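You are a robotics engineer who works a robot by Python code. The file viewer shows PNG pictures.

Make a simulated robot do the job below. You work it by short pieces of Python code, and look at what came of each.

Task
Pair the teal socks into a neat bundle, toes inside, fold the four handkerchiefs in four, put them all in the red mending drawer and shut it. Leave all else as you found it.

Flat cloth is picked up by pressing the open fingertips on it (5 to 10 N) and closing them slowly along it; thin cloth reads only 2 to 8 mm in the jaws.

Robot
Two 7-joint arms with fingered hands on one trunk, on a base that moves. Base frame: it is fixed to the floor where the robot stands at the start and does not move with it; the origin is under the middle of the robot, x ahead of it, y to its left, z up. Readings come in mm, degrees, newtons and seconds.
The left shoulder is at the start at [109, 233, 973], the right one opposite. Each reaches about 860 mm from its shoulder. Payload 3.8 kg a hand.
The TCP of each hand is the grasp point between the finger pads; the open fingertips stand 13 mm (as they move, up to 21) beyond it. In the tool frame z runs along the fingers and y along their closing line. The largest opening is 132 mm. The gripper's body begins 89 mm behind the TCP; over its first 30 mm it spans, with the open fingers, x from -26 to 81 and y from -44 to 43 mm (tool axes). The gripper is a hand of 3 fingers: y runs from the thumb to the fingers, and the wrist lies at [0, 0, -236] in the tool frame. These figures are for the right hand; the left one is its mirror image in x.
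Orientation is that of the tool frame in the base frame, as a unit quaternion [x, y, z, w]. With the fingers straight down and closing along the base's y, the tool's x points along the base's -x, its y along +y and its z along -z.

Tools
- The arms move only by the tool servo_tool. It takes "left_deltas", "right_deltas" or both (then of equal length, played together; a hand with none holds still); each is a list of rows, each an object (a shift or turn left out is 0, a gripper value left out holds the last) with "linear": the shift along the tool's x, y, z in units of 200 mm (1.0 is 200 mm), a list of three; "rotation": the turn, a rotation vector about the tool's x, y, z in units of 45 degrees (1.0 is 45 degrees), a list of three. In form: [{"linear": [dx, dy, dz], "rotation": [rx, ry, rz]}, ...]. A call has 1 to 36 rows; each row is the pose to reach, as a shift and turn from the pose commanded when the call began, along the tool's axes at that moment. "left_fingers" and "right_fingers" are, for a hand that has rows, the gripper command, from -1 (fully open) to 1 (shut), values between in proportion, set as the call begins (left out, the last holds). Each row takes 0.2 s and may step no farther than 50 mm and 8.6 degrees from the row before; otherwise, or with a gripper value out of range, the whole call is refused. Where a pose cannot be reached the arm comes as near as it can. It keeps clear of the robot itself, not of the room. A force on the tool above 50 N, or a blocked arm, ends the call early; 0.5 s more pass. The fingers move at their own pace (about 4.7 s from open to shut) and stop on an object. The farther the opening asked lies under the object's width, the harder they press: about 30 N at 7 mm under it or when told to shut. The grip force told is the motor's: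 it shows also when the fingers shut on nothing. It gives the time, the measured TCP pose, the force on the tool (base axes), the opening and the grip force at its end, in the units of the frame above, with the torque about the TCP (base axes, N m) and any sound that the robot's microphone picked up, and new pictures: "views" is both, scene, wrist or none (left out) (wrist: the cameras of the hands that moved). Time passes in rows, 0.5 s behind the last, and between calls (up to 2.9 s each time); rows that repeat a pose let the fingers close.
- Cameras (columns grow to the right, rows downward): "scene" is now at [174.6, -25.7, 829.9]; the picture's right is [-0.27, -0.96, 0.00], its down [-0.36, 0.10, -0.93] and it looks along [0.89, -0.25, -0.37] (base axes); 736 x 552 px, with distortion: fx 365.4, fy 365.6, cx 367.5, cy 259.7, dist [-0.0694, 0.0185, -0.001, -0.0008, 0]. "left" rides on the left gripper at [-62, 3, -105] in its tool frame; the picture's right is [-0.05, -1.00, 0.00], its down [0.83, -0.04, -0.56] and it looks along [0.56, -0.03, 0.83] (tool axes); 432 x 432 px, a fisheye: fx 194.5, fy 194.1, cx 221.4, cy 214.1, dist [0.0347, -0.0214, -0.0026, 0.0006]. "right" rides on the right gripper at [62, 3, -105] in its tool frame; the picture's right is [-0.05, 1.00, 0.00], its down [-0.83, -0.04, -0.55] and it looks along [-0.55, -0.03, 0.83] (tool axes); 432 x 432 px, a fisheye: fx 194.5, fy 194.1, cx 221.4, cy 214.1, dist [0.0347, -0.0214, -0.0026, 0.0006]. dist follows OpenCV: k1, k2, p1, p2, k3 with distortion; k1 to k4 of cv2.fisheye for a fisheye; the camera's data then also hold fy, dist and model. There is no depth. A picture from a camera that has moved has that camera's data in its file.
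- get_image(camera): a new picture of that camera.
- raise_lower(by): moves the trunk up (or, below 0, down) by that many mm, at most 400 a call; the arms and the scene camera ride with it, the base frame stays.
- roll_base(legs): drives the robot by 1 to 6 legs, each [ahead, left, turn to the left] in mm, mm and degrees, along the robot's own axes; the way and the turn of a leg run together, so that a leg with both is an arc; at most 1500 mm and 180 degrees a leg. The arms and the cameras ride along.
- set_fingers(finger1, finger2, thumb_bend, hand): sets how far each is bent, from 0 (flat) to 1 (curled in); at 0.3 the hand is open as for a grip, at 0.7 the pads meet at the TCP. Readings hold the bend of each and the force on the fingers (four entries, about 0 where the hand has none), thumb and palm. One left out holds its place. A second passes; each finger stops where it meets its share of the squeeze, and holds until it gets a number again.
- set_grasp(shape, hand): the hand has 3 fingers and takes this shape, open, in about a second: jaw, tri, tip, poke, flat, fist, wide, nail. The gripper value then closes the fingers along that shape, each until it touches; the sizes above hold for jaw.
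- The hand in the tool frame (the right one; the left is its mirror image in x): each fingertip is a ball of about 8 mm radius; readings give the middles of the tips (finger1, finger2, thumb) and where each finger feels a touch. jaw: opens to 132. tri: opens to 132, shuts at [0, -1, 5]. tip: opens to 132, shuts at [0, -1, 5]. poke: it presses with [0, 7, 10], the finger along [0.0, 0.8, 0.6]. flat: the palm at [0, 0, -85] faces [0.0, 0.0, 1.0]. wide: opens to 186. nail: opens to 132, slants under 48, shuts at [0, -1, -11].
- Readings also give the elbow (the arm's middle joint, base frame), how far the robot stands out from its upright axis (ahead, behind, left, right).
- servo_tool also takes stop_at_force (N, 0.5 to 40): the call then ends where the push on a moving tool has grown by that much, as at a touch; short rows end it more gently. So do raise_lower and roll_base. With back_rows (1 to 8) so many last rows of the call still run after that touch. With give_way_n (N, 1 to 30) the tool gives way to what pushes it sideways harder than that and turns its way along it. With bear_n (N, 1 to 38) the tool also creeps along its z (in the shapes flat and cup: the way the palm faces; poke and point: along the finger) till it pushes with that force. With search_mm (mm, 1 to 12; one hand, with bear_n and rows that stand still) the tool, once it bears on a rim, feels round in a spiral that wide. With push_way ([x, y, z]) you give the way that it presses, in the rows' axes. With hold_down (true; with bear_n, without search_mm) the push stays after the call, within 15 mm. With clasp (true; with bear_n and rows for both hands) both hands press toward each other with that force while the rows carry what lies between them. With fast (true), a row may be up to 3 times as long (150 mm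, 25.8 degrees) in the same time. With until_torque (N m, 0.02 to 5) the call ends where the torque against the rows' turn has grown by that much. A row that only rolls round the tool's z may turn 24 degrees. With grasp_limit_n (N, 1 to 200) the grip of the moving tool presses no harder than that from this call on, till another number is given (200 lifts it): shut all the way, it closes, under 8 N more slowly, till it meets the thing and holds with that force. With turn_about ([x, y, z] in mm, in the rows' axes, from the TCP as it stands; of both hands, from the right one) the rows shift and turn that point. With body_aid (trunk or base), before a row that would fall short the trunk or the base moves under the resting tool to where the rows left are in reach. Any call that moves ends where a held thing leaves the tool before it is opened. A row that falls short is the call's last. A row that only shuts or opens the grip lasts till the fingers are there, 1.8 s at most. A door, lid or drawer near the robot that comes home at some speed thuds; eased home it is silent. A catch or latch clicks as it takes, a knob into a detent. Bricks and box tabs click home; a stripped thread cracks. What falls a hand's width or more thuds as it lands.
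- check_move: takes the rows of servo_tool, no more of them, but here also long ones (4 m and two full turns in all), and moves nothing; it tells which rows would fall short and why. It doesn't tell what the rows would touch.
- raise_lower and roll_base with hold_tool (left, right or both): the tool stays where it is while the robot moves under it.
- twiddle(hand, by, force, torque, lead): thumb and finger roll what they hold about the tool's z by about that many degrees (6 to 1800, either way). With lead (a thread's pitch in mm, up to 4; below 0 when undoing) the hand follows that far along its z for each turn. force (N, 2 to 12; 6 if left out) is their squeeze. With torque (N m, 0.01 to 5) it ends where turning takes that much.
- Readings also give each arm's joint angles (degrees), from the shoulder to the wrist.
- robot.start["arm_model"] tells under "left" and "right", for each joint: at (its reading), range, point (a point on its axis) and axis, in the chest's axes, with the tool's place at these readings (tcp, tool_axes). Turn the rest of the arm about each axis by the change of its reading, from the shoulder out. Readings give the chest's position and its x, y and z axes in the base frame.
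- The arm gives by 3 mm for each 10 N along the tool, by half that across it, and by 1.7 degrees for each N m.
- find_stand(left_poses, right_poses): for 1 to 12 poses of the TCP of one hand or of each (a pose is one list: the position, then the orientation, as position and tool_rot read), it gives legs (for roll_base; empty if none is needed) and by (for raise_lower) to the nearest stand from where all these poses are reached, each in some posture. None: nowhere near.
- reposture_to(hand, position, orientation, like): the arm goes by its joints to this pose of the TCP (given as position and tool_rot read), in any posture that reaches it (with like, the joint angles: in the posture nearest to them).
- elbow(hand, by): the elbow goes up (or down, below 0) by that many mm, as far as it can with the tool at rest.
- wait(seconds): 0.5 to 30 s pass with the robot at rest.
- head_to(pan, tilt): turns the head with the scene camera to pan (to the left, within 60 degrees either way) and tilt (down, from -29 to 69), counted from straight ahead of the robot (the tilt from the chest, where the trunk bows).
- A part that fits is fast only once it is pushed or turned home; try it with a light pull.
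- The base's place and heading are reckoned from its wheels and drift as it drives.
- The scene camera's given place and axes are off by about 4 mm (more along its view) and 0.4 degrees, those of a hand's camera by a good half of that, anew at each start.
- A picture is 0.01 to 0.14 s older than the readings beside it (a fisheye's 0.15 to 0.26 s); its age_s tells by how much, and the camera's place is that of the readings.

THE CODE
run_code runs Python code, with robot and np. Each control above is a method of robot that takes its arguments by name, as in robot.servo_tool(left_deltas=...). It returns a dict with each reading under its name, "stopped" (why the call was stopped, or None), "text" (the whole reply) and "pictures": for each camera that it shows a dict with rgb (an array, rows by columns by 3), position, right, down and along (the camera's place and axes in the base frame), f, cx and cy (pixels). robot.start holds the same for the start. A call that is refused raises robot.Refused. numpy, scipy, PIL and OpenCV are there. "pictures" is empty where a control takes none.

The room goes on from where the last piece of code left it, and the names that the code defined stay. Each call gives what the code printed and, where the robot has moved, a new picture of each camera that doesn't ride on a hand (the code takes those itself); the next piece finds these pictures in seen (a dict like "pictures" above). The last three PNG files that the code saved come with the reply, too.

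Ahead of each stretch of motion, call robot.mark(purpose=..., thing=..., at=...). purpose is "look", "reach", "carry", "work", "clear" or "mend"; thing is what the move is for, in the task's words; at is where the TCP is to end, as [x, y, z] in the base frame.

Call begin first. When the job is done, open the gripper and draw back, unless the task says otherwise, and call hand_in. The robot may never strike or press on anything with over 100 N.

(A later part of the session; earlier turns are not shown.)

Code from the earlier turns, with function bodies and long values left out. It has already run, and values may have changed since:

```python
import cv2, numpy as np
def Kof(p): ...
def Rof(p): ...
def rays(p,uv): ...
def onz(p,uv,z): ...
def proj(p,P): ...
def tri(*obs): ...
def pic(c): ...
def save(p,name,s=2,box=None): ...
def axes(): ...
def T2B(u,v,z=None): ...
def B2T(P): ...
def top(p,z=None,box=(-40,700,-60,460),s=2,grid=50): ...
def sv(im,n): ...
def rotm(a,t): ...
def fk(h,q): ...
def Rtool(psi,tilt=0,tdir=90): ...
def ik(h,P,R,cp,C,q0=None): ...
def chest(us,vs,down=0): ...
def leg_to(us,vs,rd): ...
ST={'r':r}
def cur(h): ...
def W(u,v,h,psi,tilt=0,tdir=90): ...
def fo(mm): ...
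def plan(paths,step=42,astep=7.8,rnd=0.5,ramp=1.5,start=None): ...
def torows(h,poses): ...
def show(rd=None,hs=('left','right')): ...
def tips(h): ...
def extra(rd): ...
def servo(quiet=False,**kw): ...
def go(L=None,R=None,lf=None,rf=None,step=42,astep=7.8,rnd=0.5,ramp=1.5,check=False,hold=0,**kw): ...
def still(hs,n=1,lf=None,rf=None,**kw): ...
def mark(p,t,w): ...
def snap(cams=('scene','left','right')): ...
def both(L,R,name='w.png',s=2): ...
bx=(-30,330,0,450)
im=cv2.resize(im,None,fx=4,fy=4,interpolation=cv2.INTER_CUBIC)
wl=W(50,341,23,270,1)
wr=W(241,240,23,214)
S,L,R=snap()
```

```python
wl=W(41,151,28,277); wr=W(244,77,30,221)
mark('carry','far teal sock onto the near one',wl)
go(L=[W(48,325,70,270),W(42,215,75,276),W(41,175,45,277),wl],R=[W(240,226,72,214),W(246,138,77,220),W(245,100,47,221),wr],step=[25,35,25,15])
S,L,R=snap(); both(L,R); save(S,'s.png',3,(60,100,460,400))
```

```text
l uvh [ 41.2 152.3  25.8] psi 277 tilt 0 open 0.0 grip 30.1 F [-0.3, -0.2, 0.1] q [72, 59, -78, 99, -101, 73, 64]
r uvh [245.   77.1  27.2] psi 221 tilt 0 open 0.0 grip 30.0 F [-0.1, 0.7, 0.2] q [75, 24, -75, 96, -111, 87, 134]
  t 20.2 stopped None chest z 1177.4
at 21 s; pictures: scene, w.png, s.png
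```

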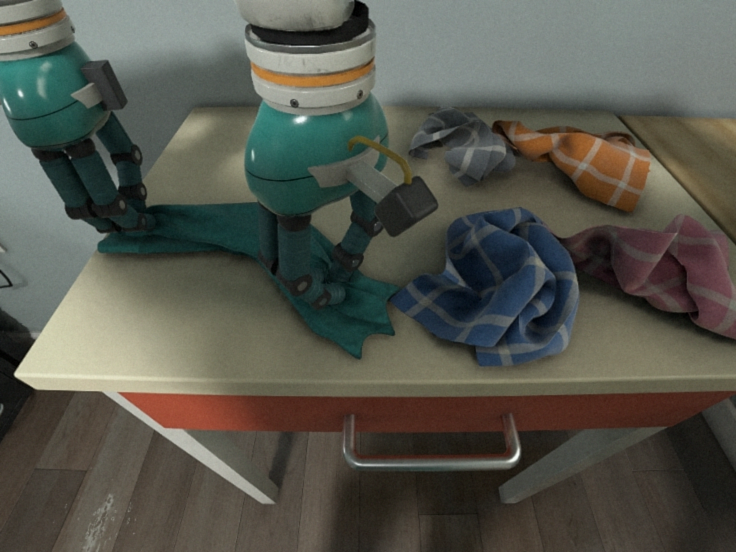

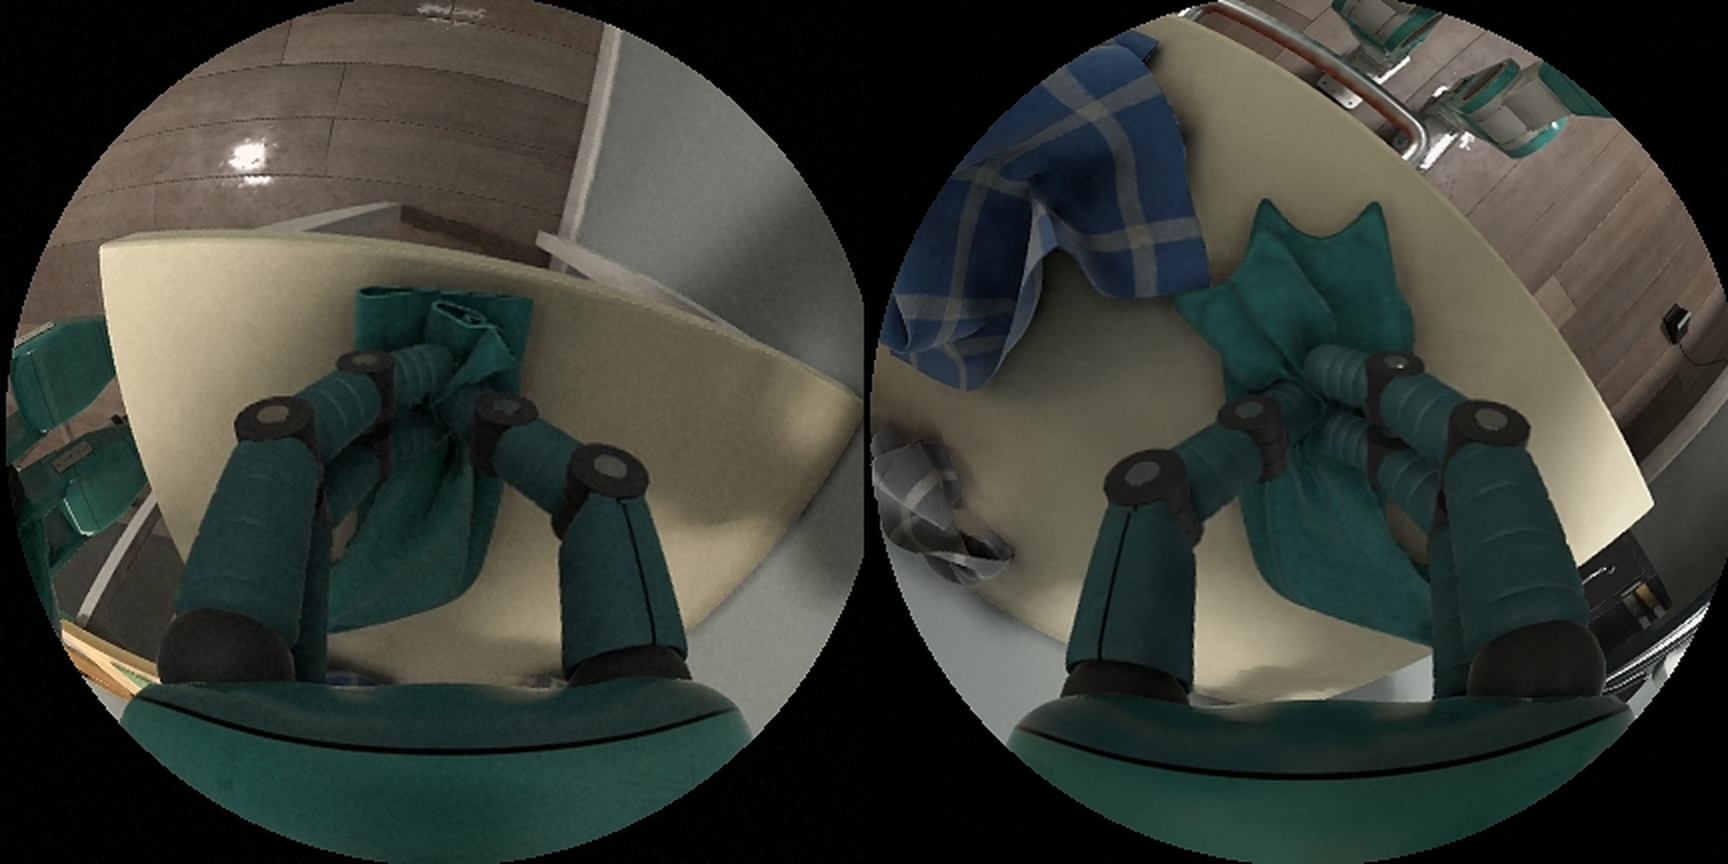

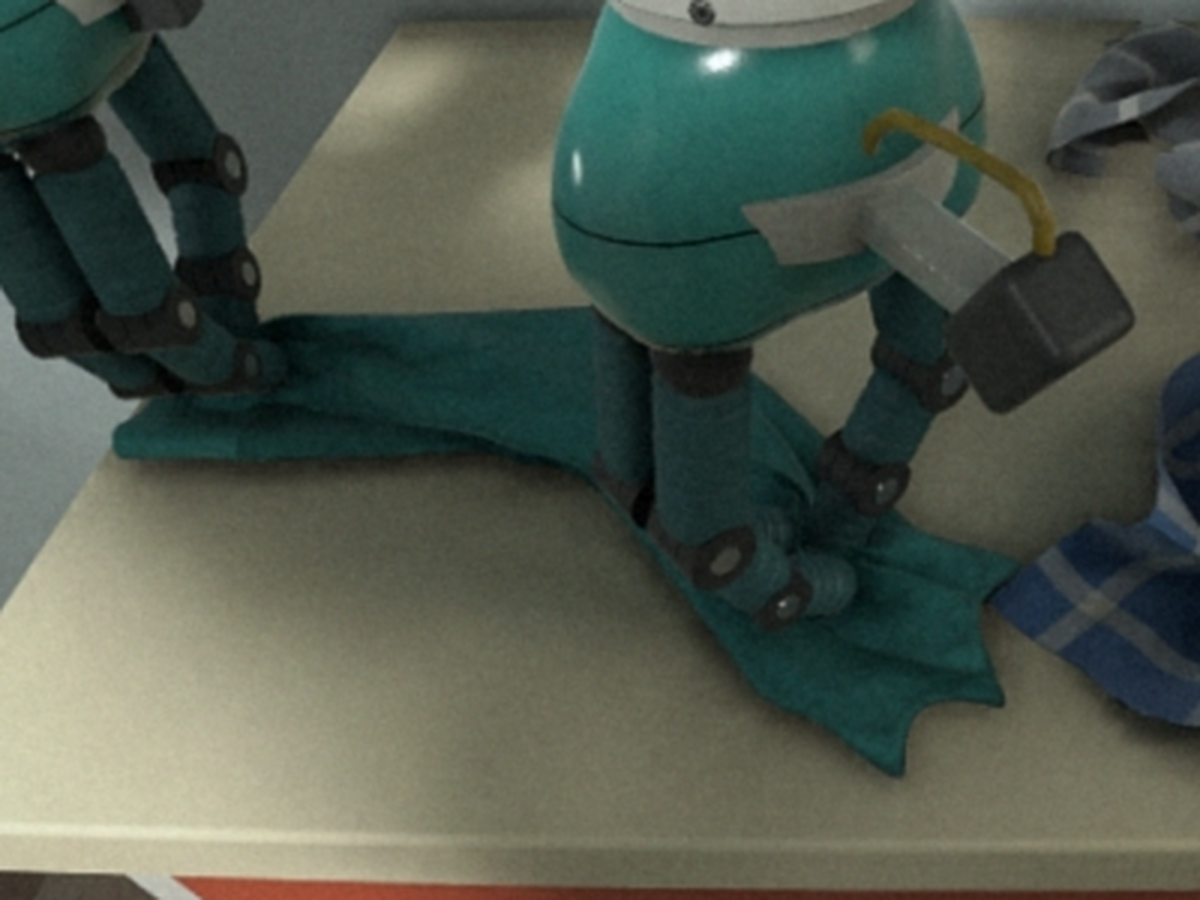

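```python
wl=W(41,149,25,277); wr=W(242,74,27,221)
mark('clear','teal socks',W(41,149,60,277))
go(L=[wl],R=[wr],lf=40,rf=40,hold=5)
go(L=[W(41,149,75,277)],R=[W(246,68,65,221)])
S,L,R=snap(); both(L,R); save(S,'s.png',3,(60,100,460,400))
bx=(-30,330,-20,260)
sv(np.concatenate([top(x,z=786,box=bx,s=1.7) for x in (S,L,R)],1),'t.png')
```

```text
l uvh [ 40.4 148.4  23.8] psi 277 tilt 0 open 41.2 grip 0.0 F [-0.2, 0.2, 0.0] q [71, 60, -78, 100, -102, 72, 64]
r uvh [242.   74.2  26.6] psi 221 tilt 0 open 40.0 grip 0.1 F [-0.2, 0.2, 0.2] q [75, 24, -75, 96, -112, 87, 135]
  t 22.0 stopped None chest z 1177.4
l uvh [ 41.7 149.5  75.7] psi 277 tilt 0 open 40.9 grip 0.0 F [0.2, 0.2, -0.2] q [76, 63, -76, 104, -97, 76, 65]
r uvh [246.3  68.1  65.3] psi 221 tilt 0 open 40.0 grip 0.1 F [-0.1, 0.3, -0.1] q [78, 26, -72, 101, -109, 91, 138]
  t 23.1 stopped None chest z 1177.8
at 23 s; pictures: scene, w.png, s.png, t.png
```

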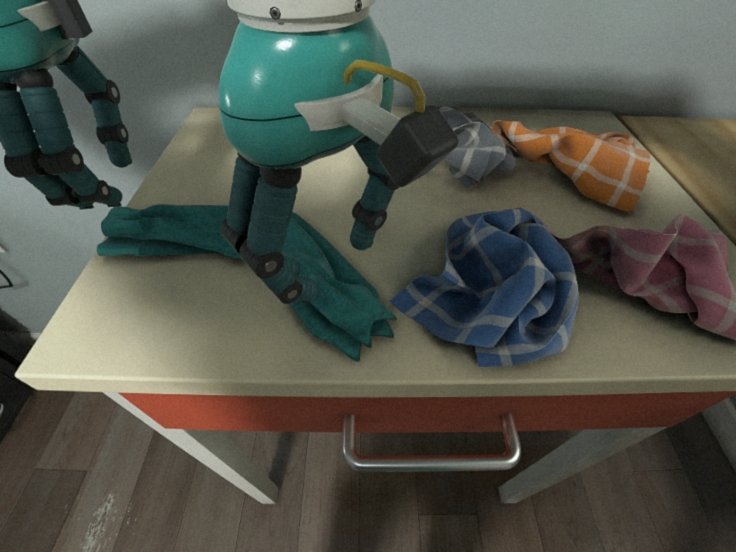

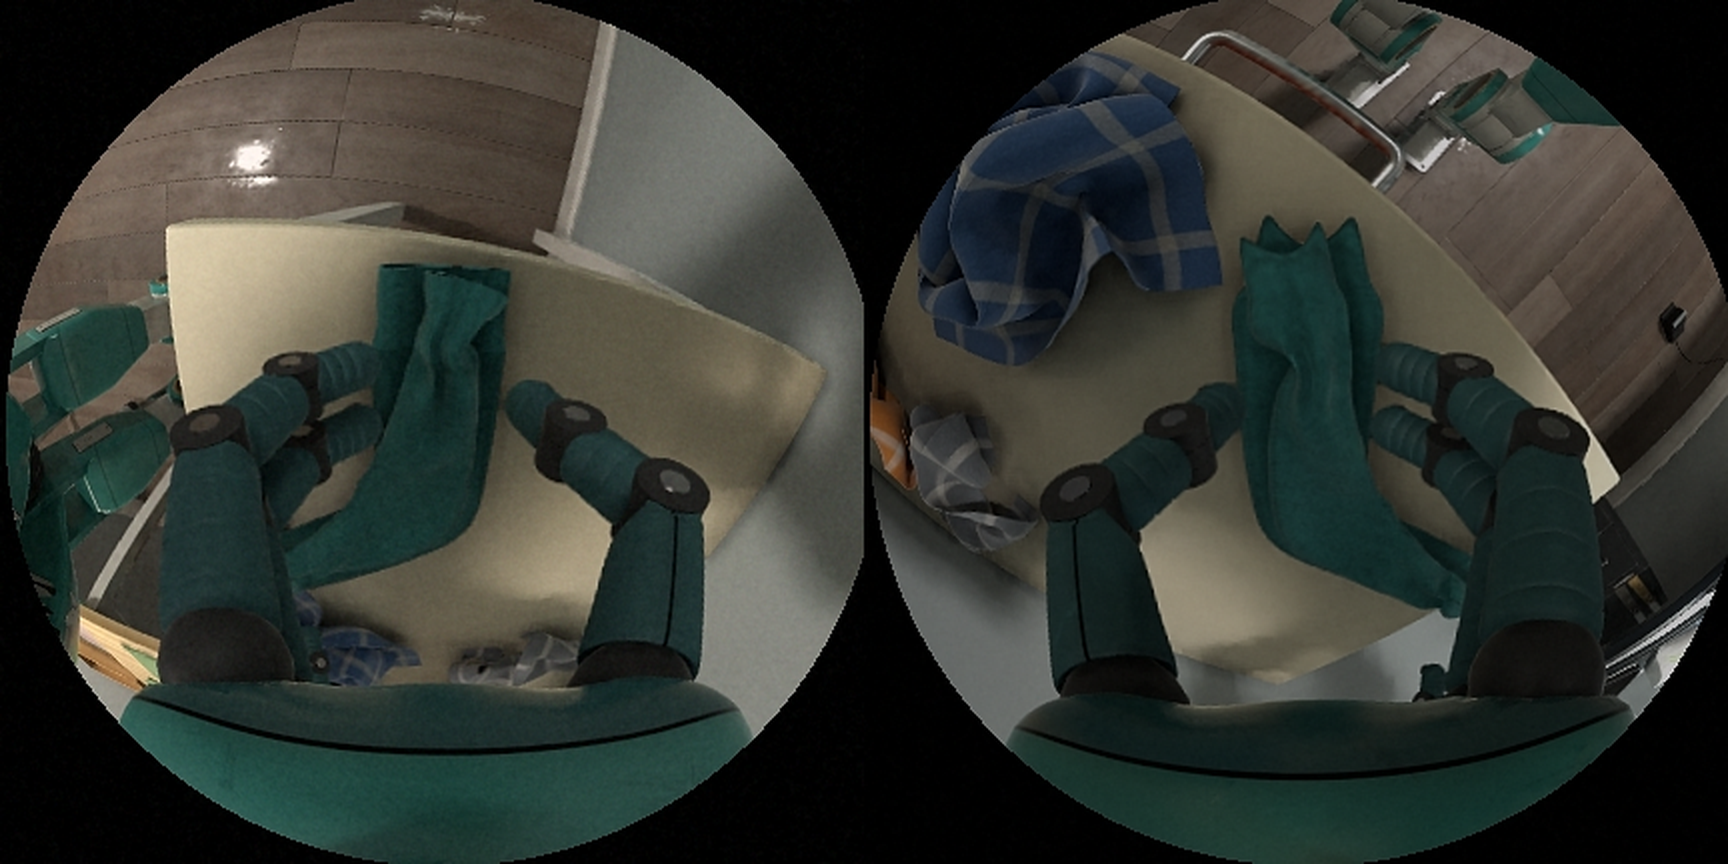

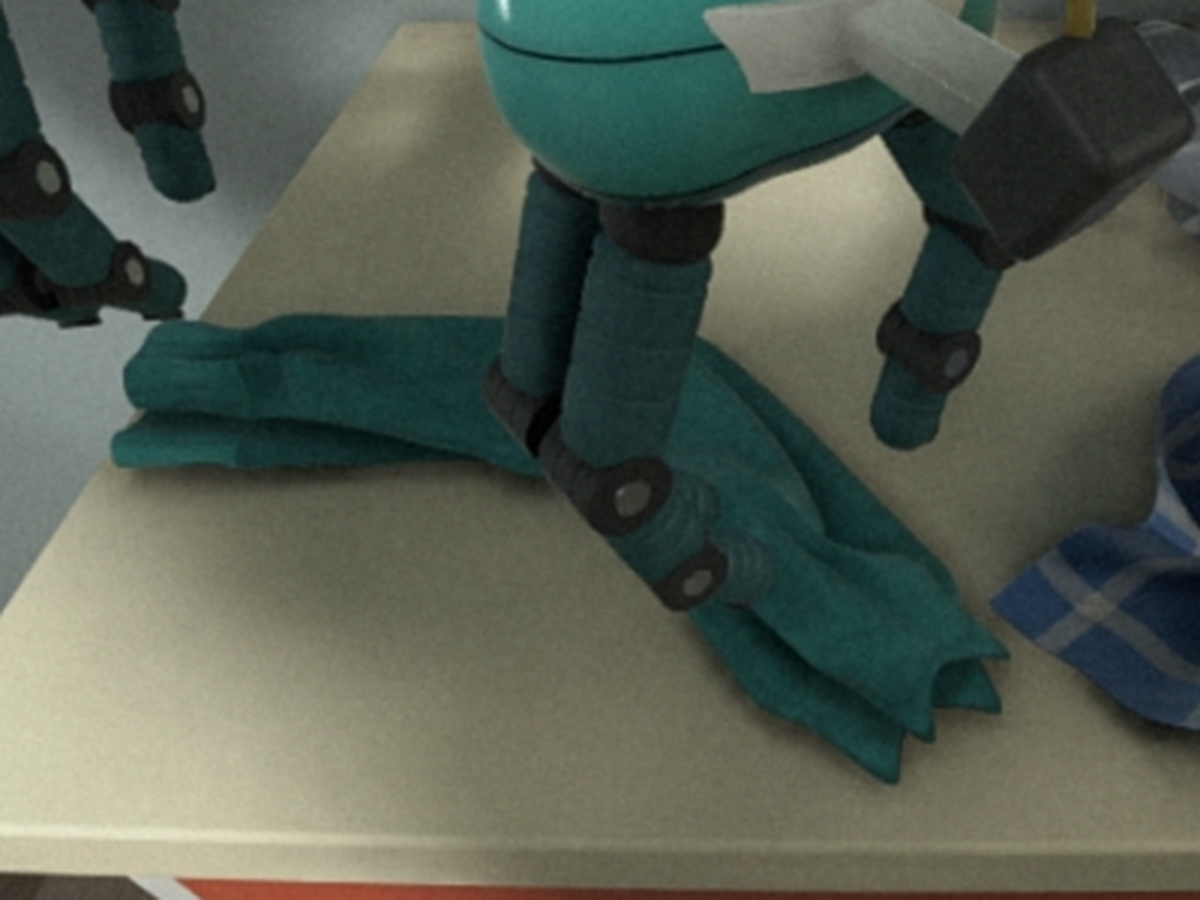

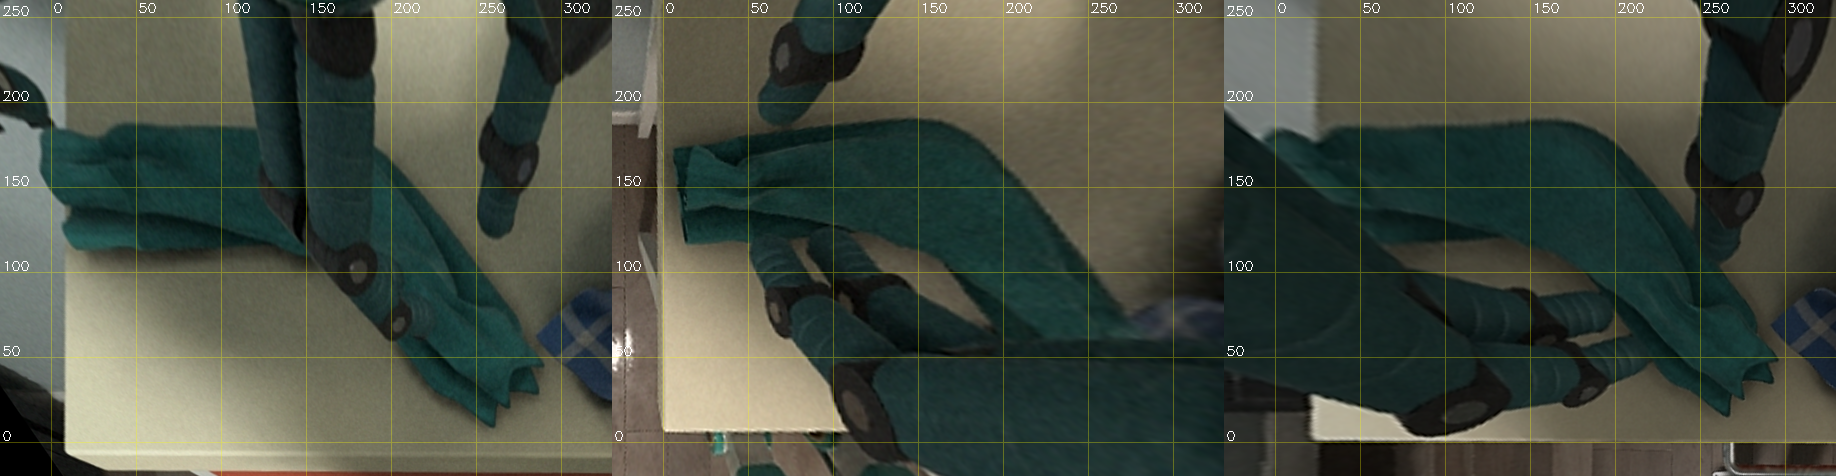

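```python
def pinch(hs,n=7,rows=3,close=6):
    still(hs,rows,bear_n=n,quiet=True)
    kw={('lf' if h=='left' else 'rf'):0 for h in hs}
    still(hs,close,bear_n=n,**kw)
wr=W(262,44,25,314)
mark('reach','toes of the teal socks',wr)
go(R=[W(260,46,52,306),wr],step=20)
still(['right'],4,bear_n=7); print(tips('right'))
Ra=pic('right')
still(['right'],2,rf=0,bear_n=7)
S,L,R=snap(); both(Ra,R); save(S,'s.png',3,(60,100,460,400))
```

```text
r uvh [261.7  44.   24.9] psi 314 tilt 0 open 40.0 grip 0.0 F [-0.1, 0.4, 0.6] q [80, 28, -84, 105, -108, 80, 50]
  t 26.3 stopped None chest z 1177.8
r uvh [261.   44.4  21.7] psi 314 tilt 0 open 39.7 grip 0.1 F [0.5, -0.2, 5.8] q [80, 28, -84, 105, -109, 79, 50]
  t 27.5 stopped None chest z 1177.9
[[289.7  31.9  16.5]
 [271.2  15.6  16.5]
 [241.4  65.   18. ]]
r uvh [260.4  44.8  22.1] psi 314 tilt 0 open 0.0 grip 29.6 F [0.1, 1.2, 5.3] q [80, 28, -84, 105, -109, 79, 50]
  t 29.8 stopped None chest z 1177.8
at 30 s; pictures: scene, w.png, s.png
```

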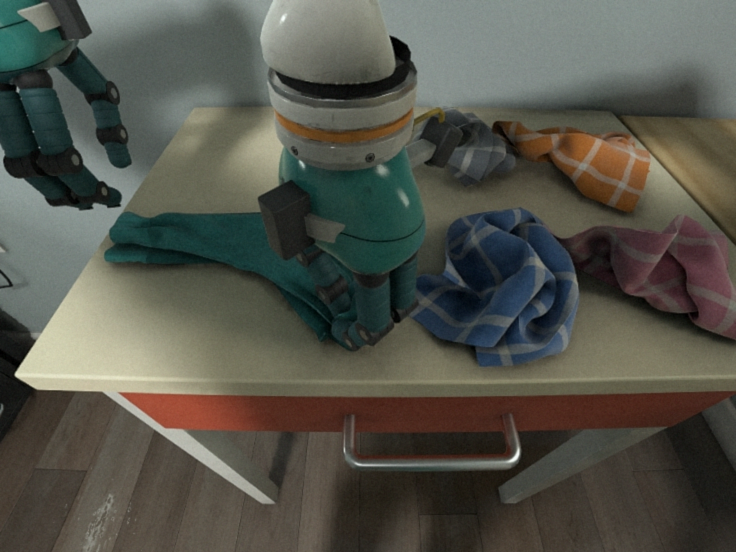

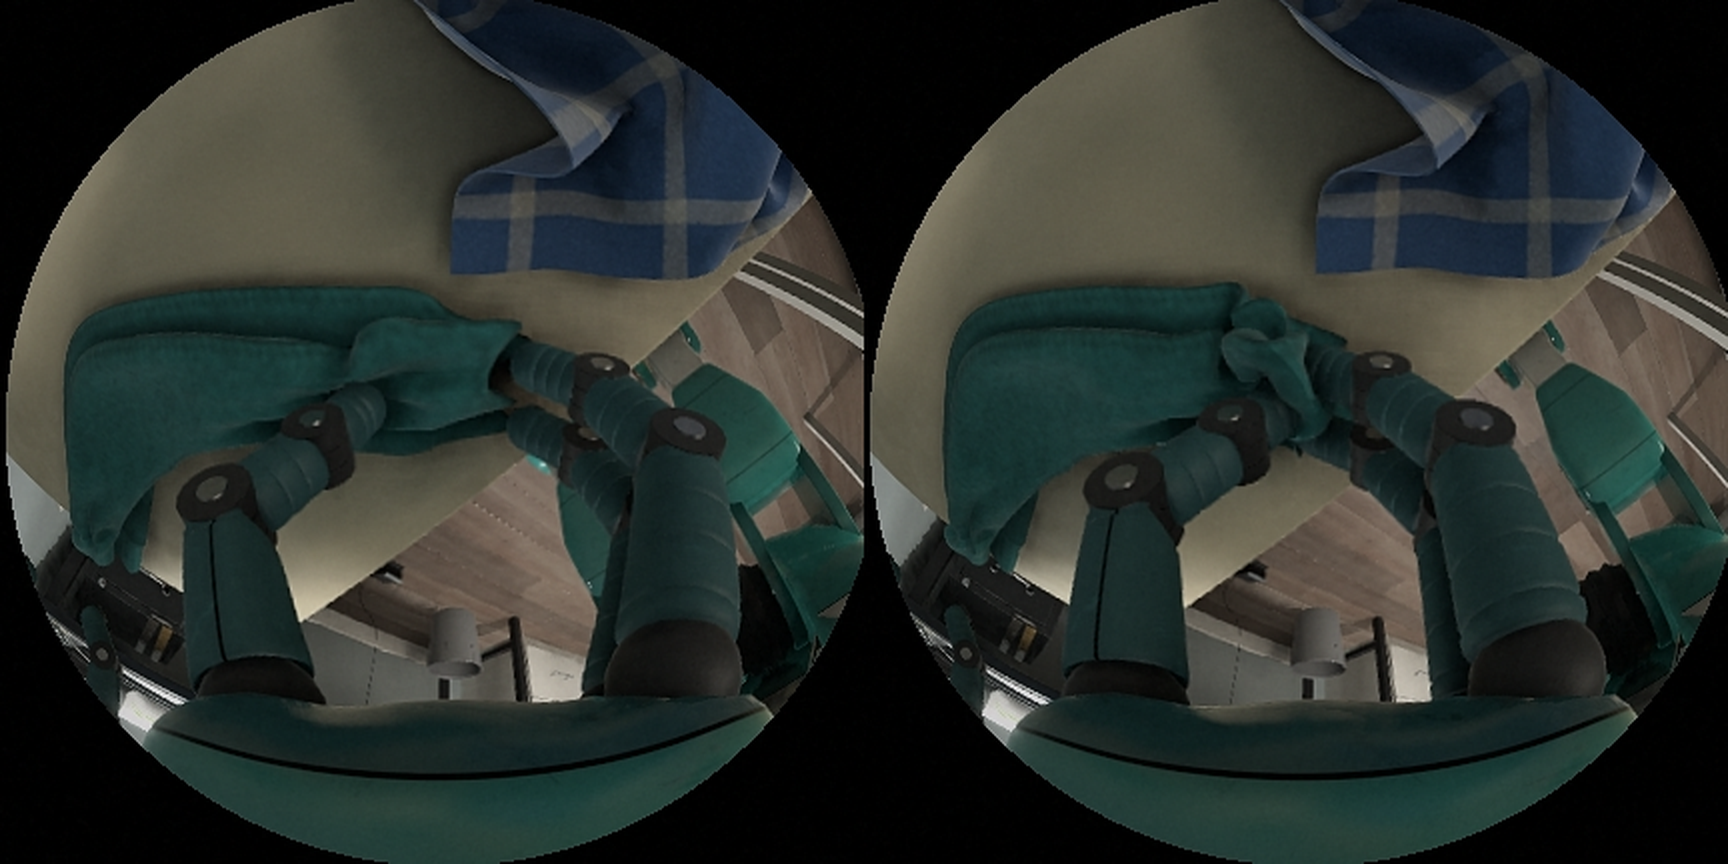

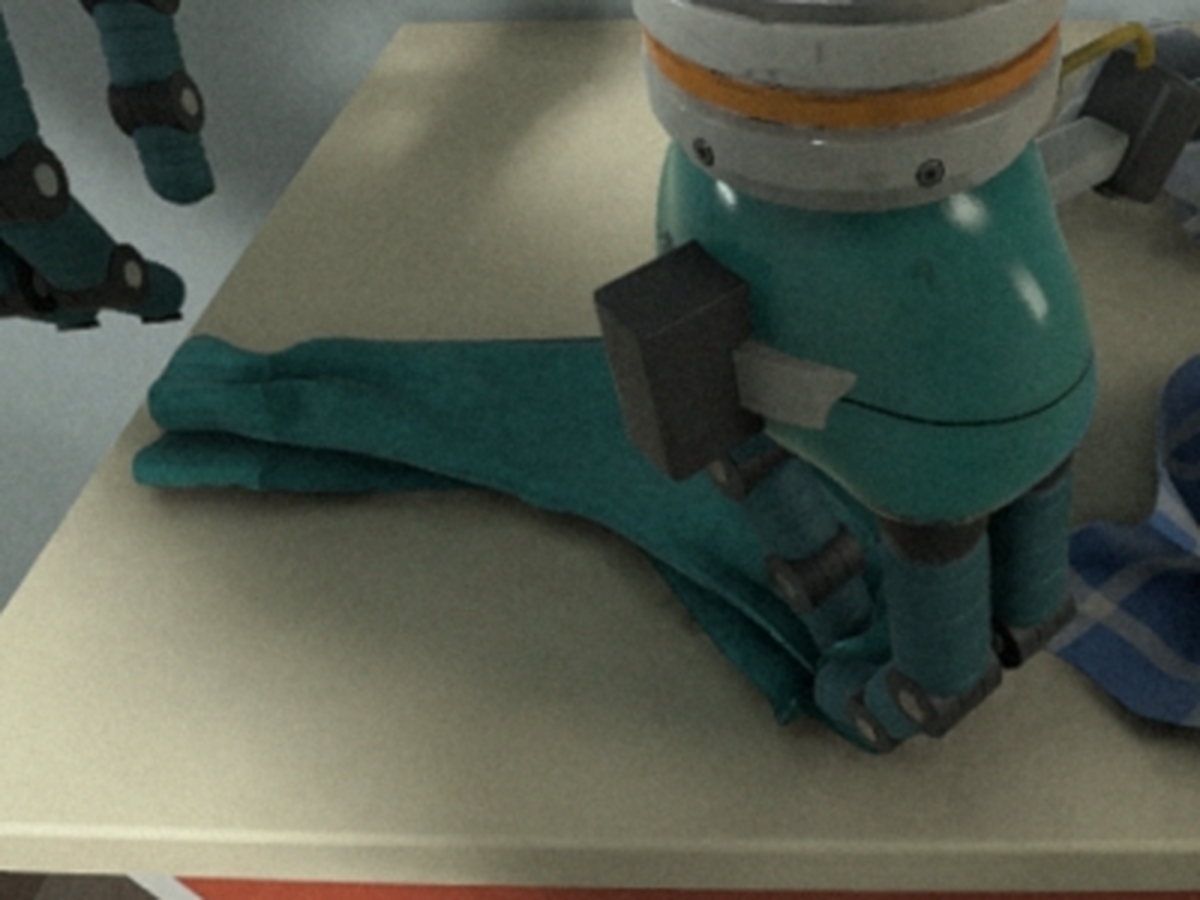

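```python
ZT=778.
bx=(-30,330,-20,260)
sv(np.concatenate([top(x,z=785,box=bx,s=1.7) for x in (S,L,R)],1),'t.png')
show()
```

```text
l uvh [ 41.5 149.3  72.6] psi 277 tilt 0 open 40.9 grip 0.1 F [0.2, -0.1, -0.2] q [76, 63, -76, 104, -97, 76, 65]
r uvh [260.4  44.8  19.1] psi 314 tilt 0 open 0.0 grip 29.6 F [0.1, 1.2, 5.3] q [80, 28, -84, 105, -109, 79, 50]
  t 29.8 stopped None chest z 1177.8
at 30 s; pictures: t.png
```

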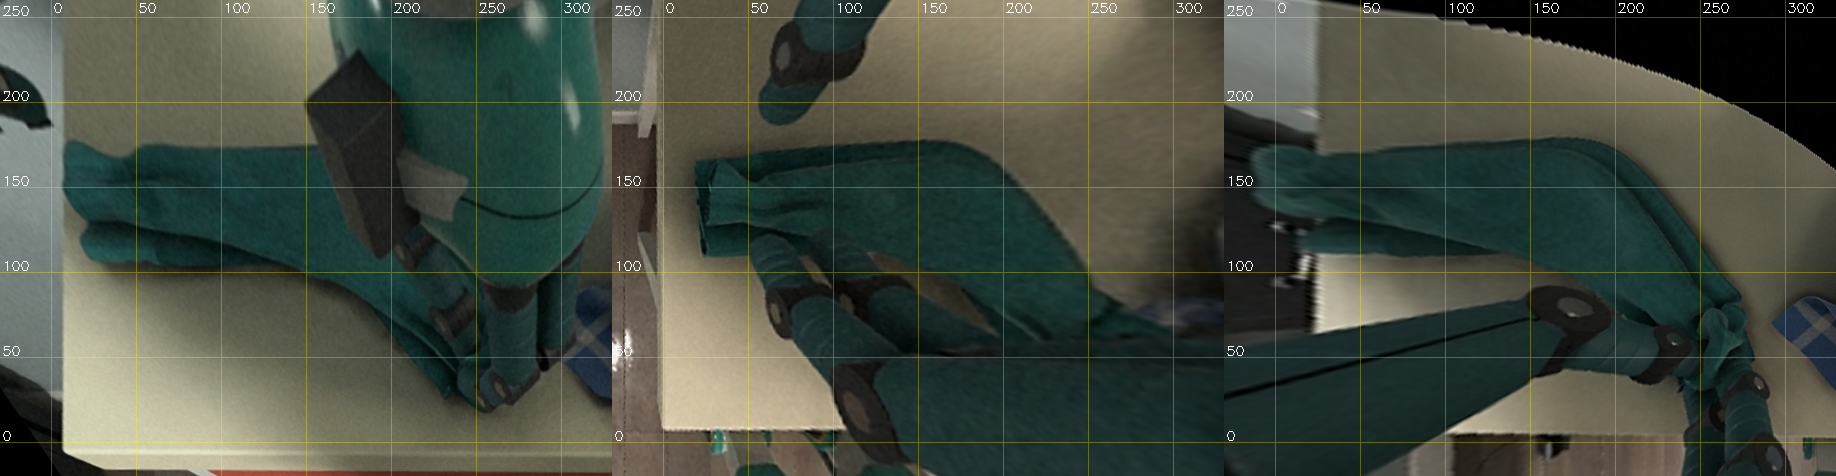

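```python
def arc(a,b,h0,h1,H,psi0,psi1=None,n=6,t0=0,t1=0,tdir=90):
    psi1=psi0 if psi1 is None else psi1; a=np.array(a,float); b=np.array(b,float); out=[]
    for k in range(1,n+1):
        t=k/n; s=0.5*t+0.5*(1-np.cos(np.pi*t))/2
        p=a+(b-a)*s; hh=h0+(h1-h0)*t+H*np.sin(np.pi*t)
        out.append(W(p[0],p[1],hh,psi0+(psi1-psi0)*t,t0+(t1-t0)*t,tdir))
    return out
path=arc((260,45),(190,120),19,36,30,314)
mark('work','fold the toes of the teal socks in',path[-1])
go(R=path,step=18)
S,L,R=snap(); both(L,R); save(S,'s.png',3,(60,100,460,400))
```

```text
r uvh [191.3 119.   33.4] psi 314 tilt 0 open 0.0 grip 30.2 F [-0.2, 0.2, 1.1] q [85, 15, -81, 78, -102, 80, 36]
  t 31.9 stopped None chest z 1177.9
at 32 s; pictures: scene, w.png, s.png
```

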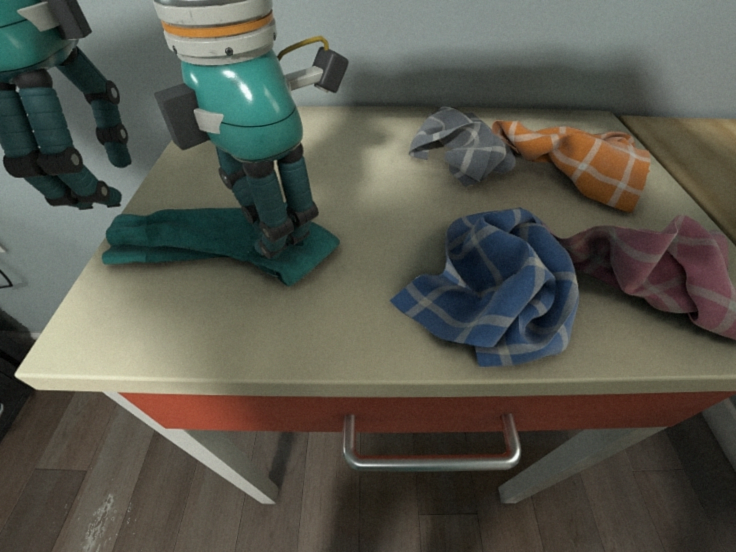

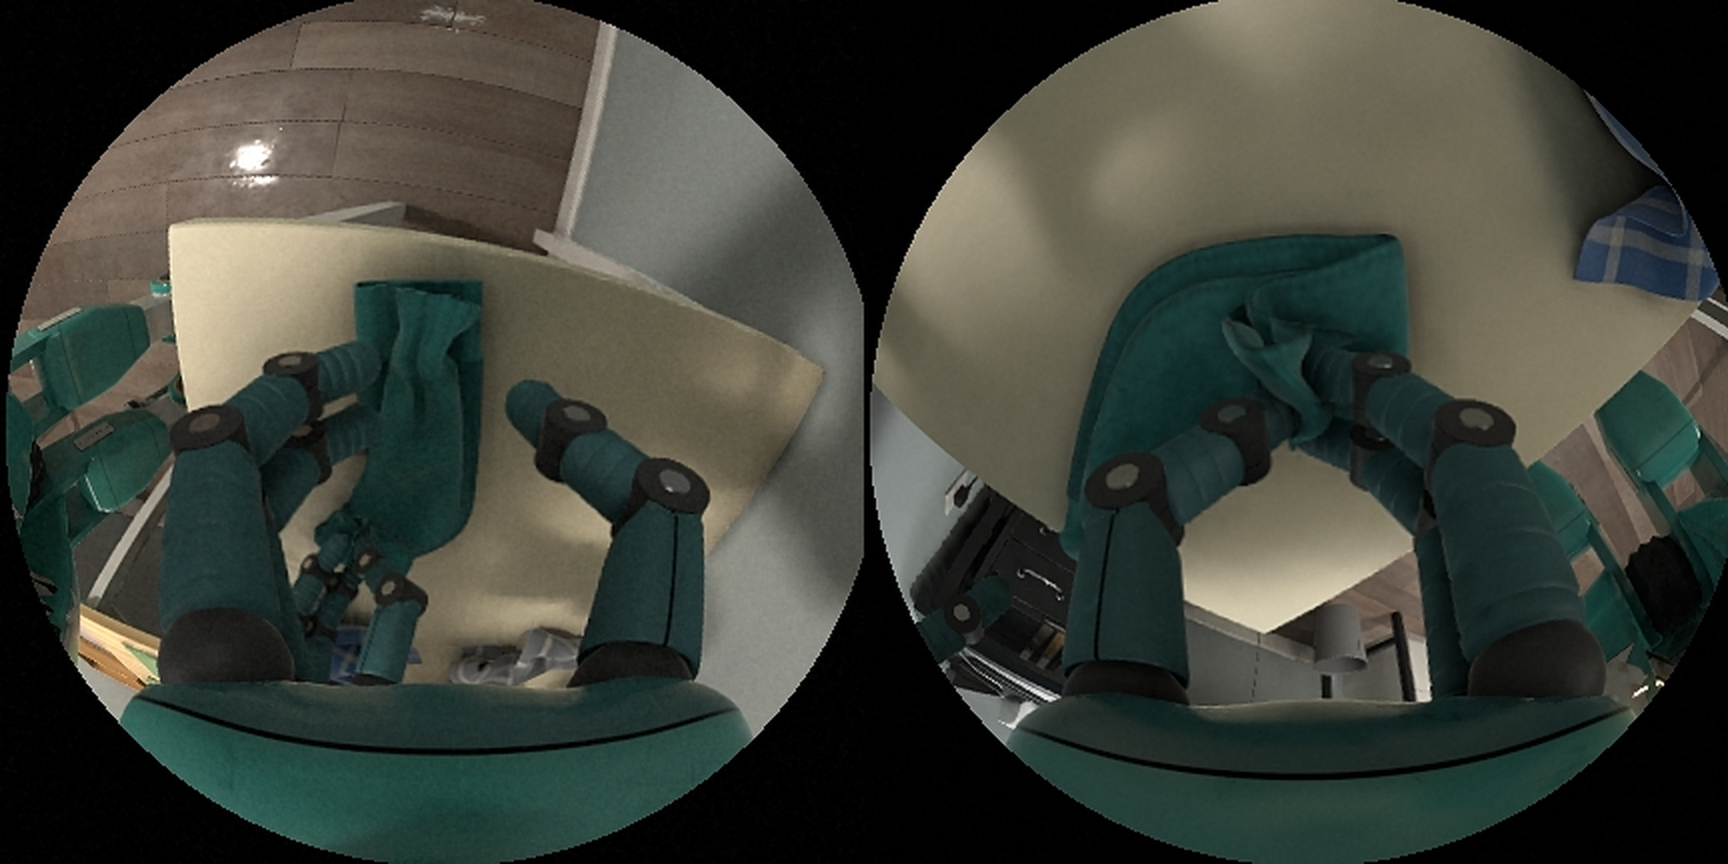

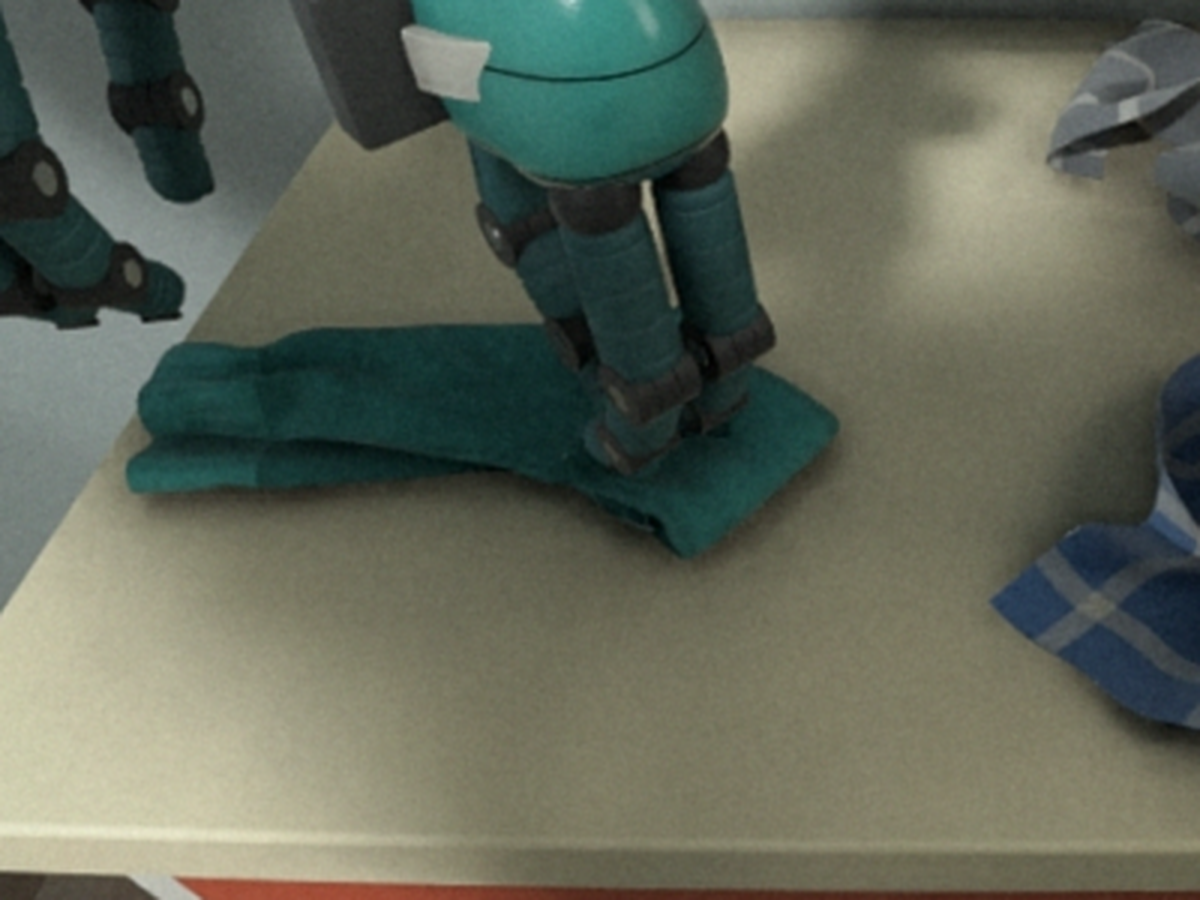

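```python
w=W(205,104,70,314)
mark('clear','toes of the teal socks',w)
go(R=[W(189,122,37,314)],rf=32,hold=3,quiet=True)
go(R=[W(190,121,58,314),w],step=20)
S,L,R=snap(); both(L,R); save(S,'s.png',3,(60,100,460,400))
bx=(-30,330,-20,260)
sv(np.concatenate([top(x,z=788,box=bx,s=1.7) for x in (S,L,R)],1),'t.png')
```

```text
r uvh [204.8 104.5  70. ] psi 314 tilt 0 open 32.5 grip 0.0 F [-0.3, 0.3, 0.2] q [87, 20, -79, 87, -100, 83, 40]
  t 34.4 stopped None chest z 1177.9
at 34 s; pictures: scene, w.png, s.png, t.png
```

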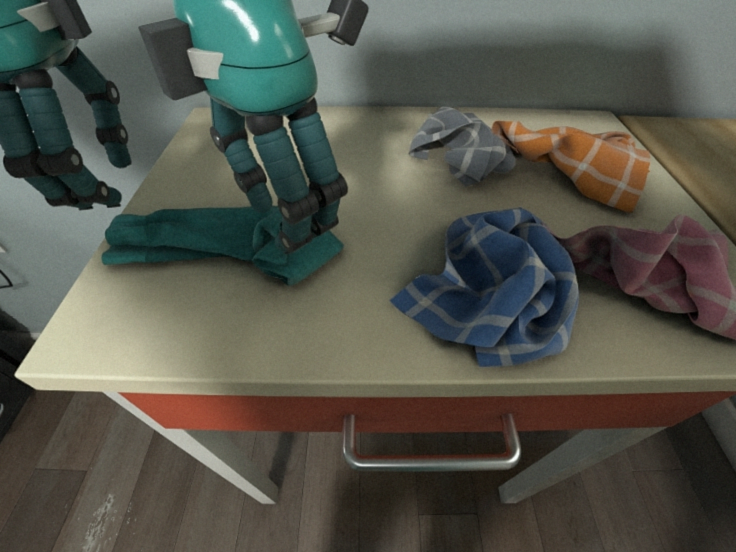

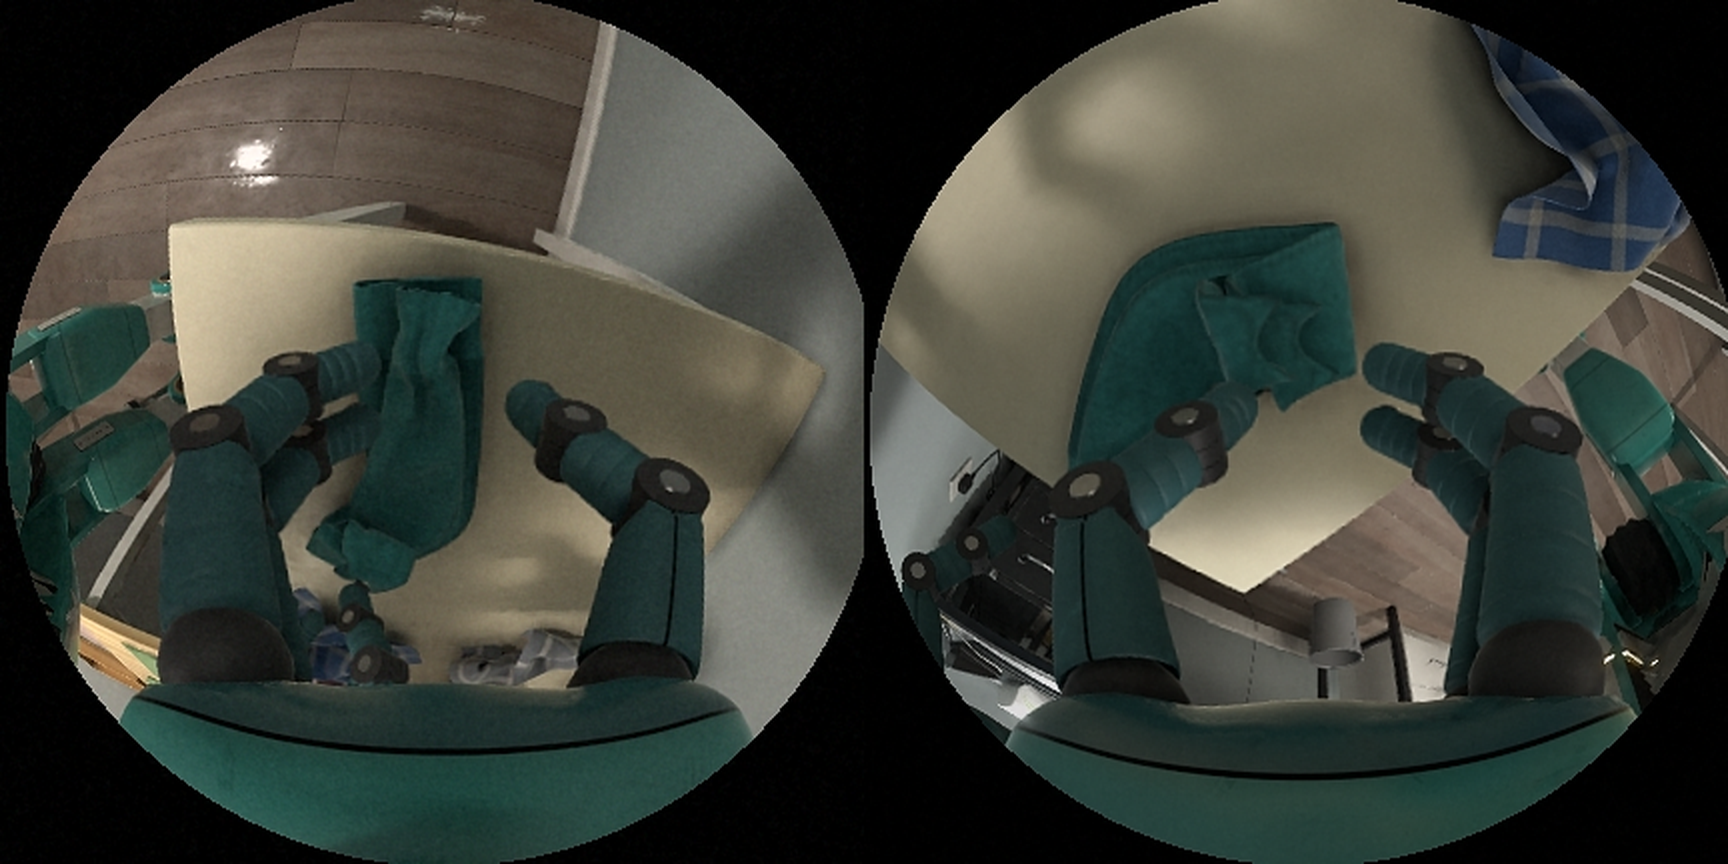

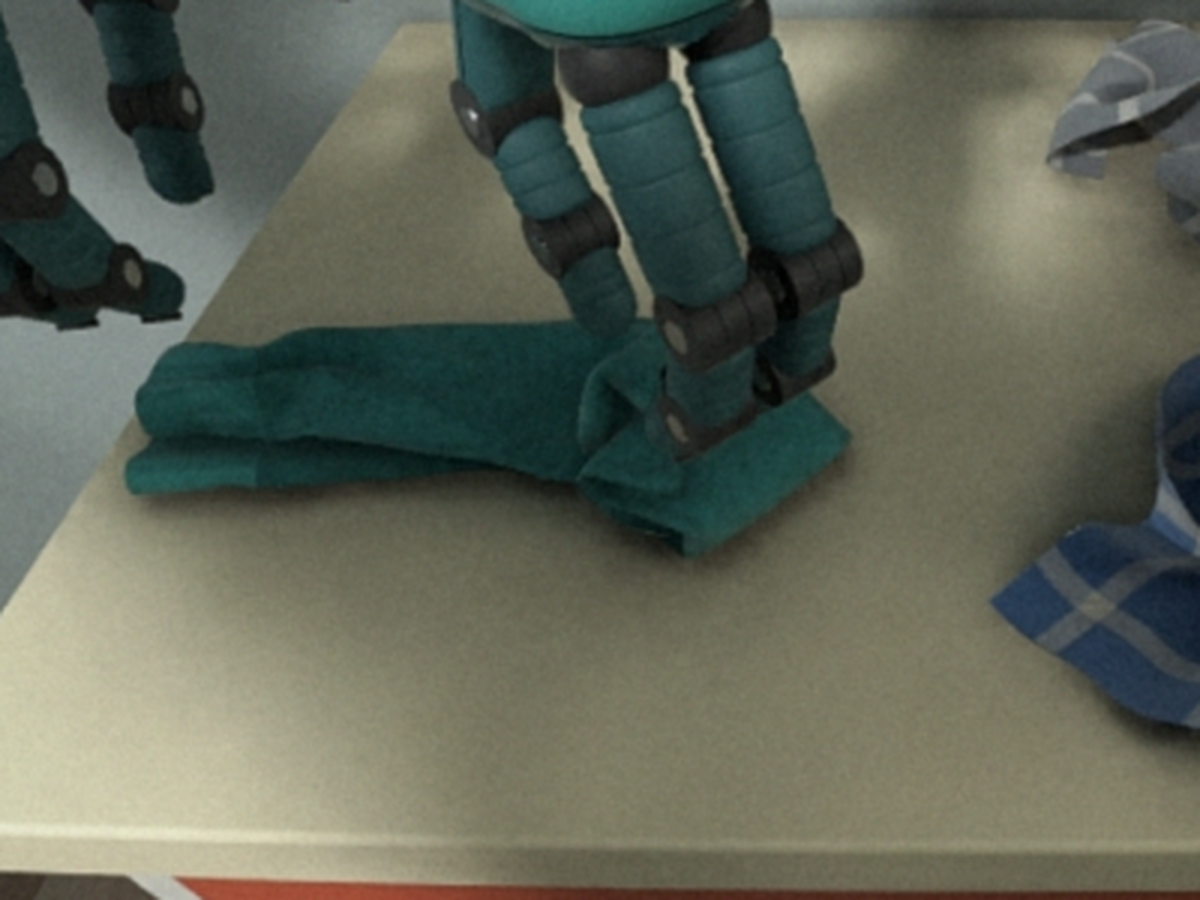

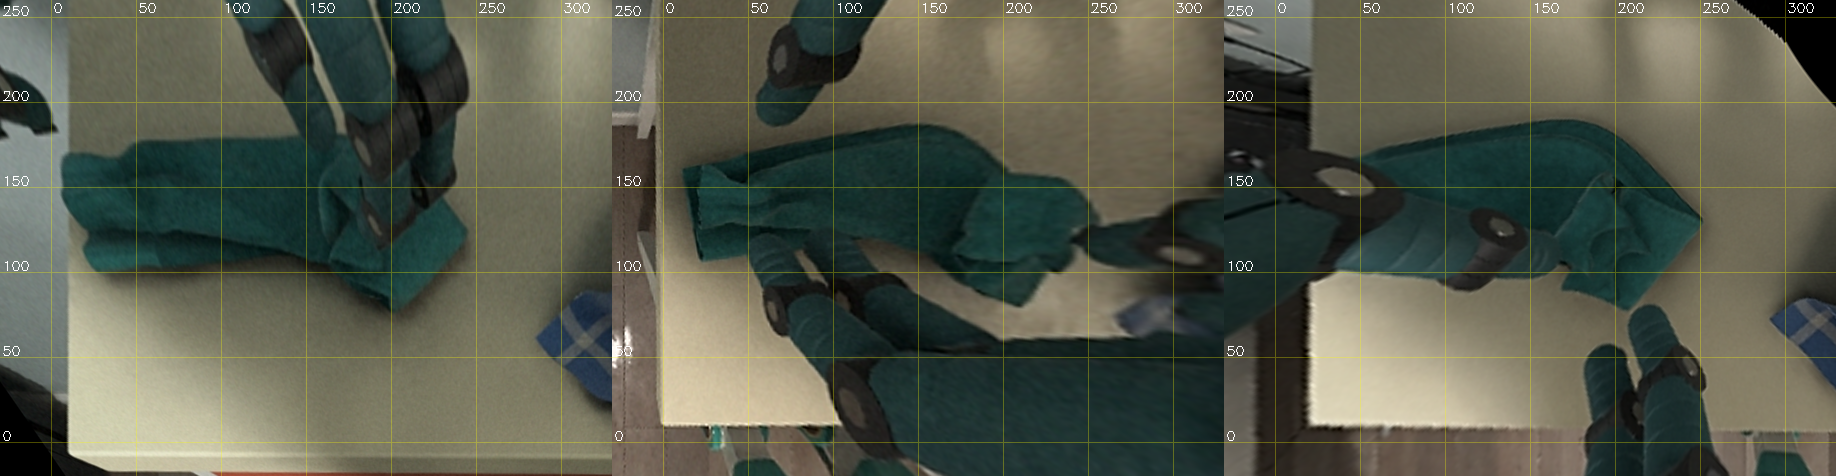

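```python
wr=W(222,110,24,321)
mark('reach','folded foot of the teal socks',wr)
go(R=[W(221,110,50,320),wr],step=20)
still(['right'],4,bear_n=7,quiet=True)
Ra=pic('right')
still(['right'],2,rf=0,bear_n=7)
S,L,R=snap(); both(Ra,R); save(S,'s.png',3,(60,100,460,400))
sv(np.concatenate([top(x,z=786,box=bx,s=1.7) for x in (S,L,R)],1),'t.png')
```

```text
r uvh [221.6 110.6  26.1] psi 321 tilt 0 open 32.5 grip 0.0 F [-0.2, 0.4, 5.0] q [84, 21, -82, 85, -104, 79, 31]
  t 35.7 stopped None chest z 1178.0
r uvh [222.2 109.5  25.9] psi 321 tilt 0 open 0.0 grip 27.0 F [0.1, -0.2, 6.8] q [84, 21, -82, 86, -104, 79, 31]
  t 38.9 stopped None chest z 1177.9
at 39 s; pictures: scene, w.png, s.png, t.png
```

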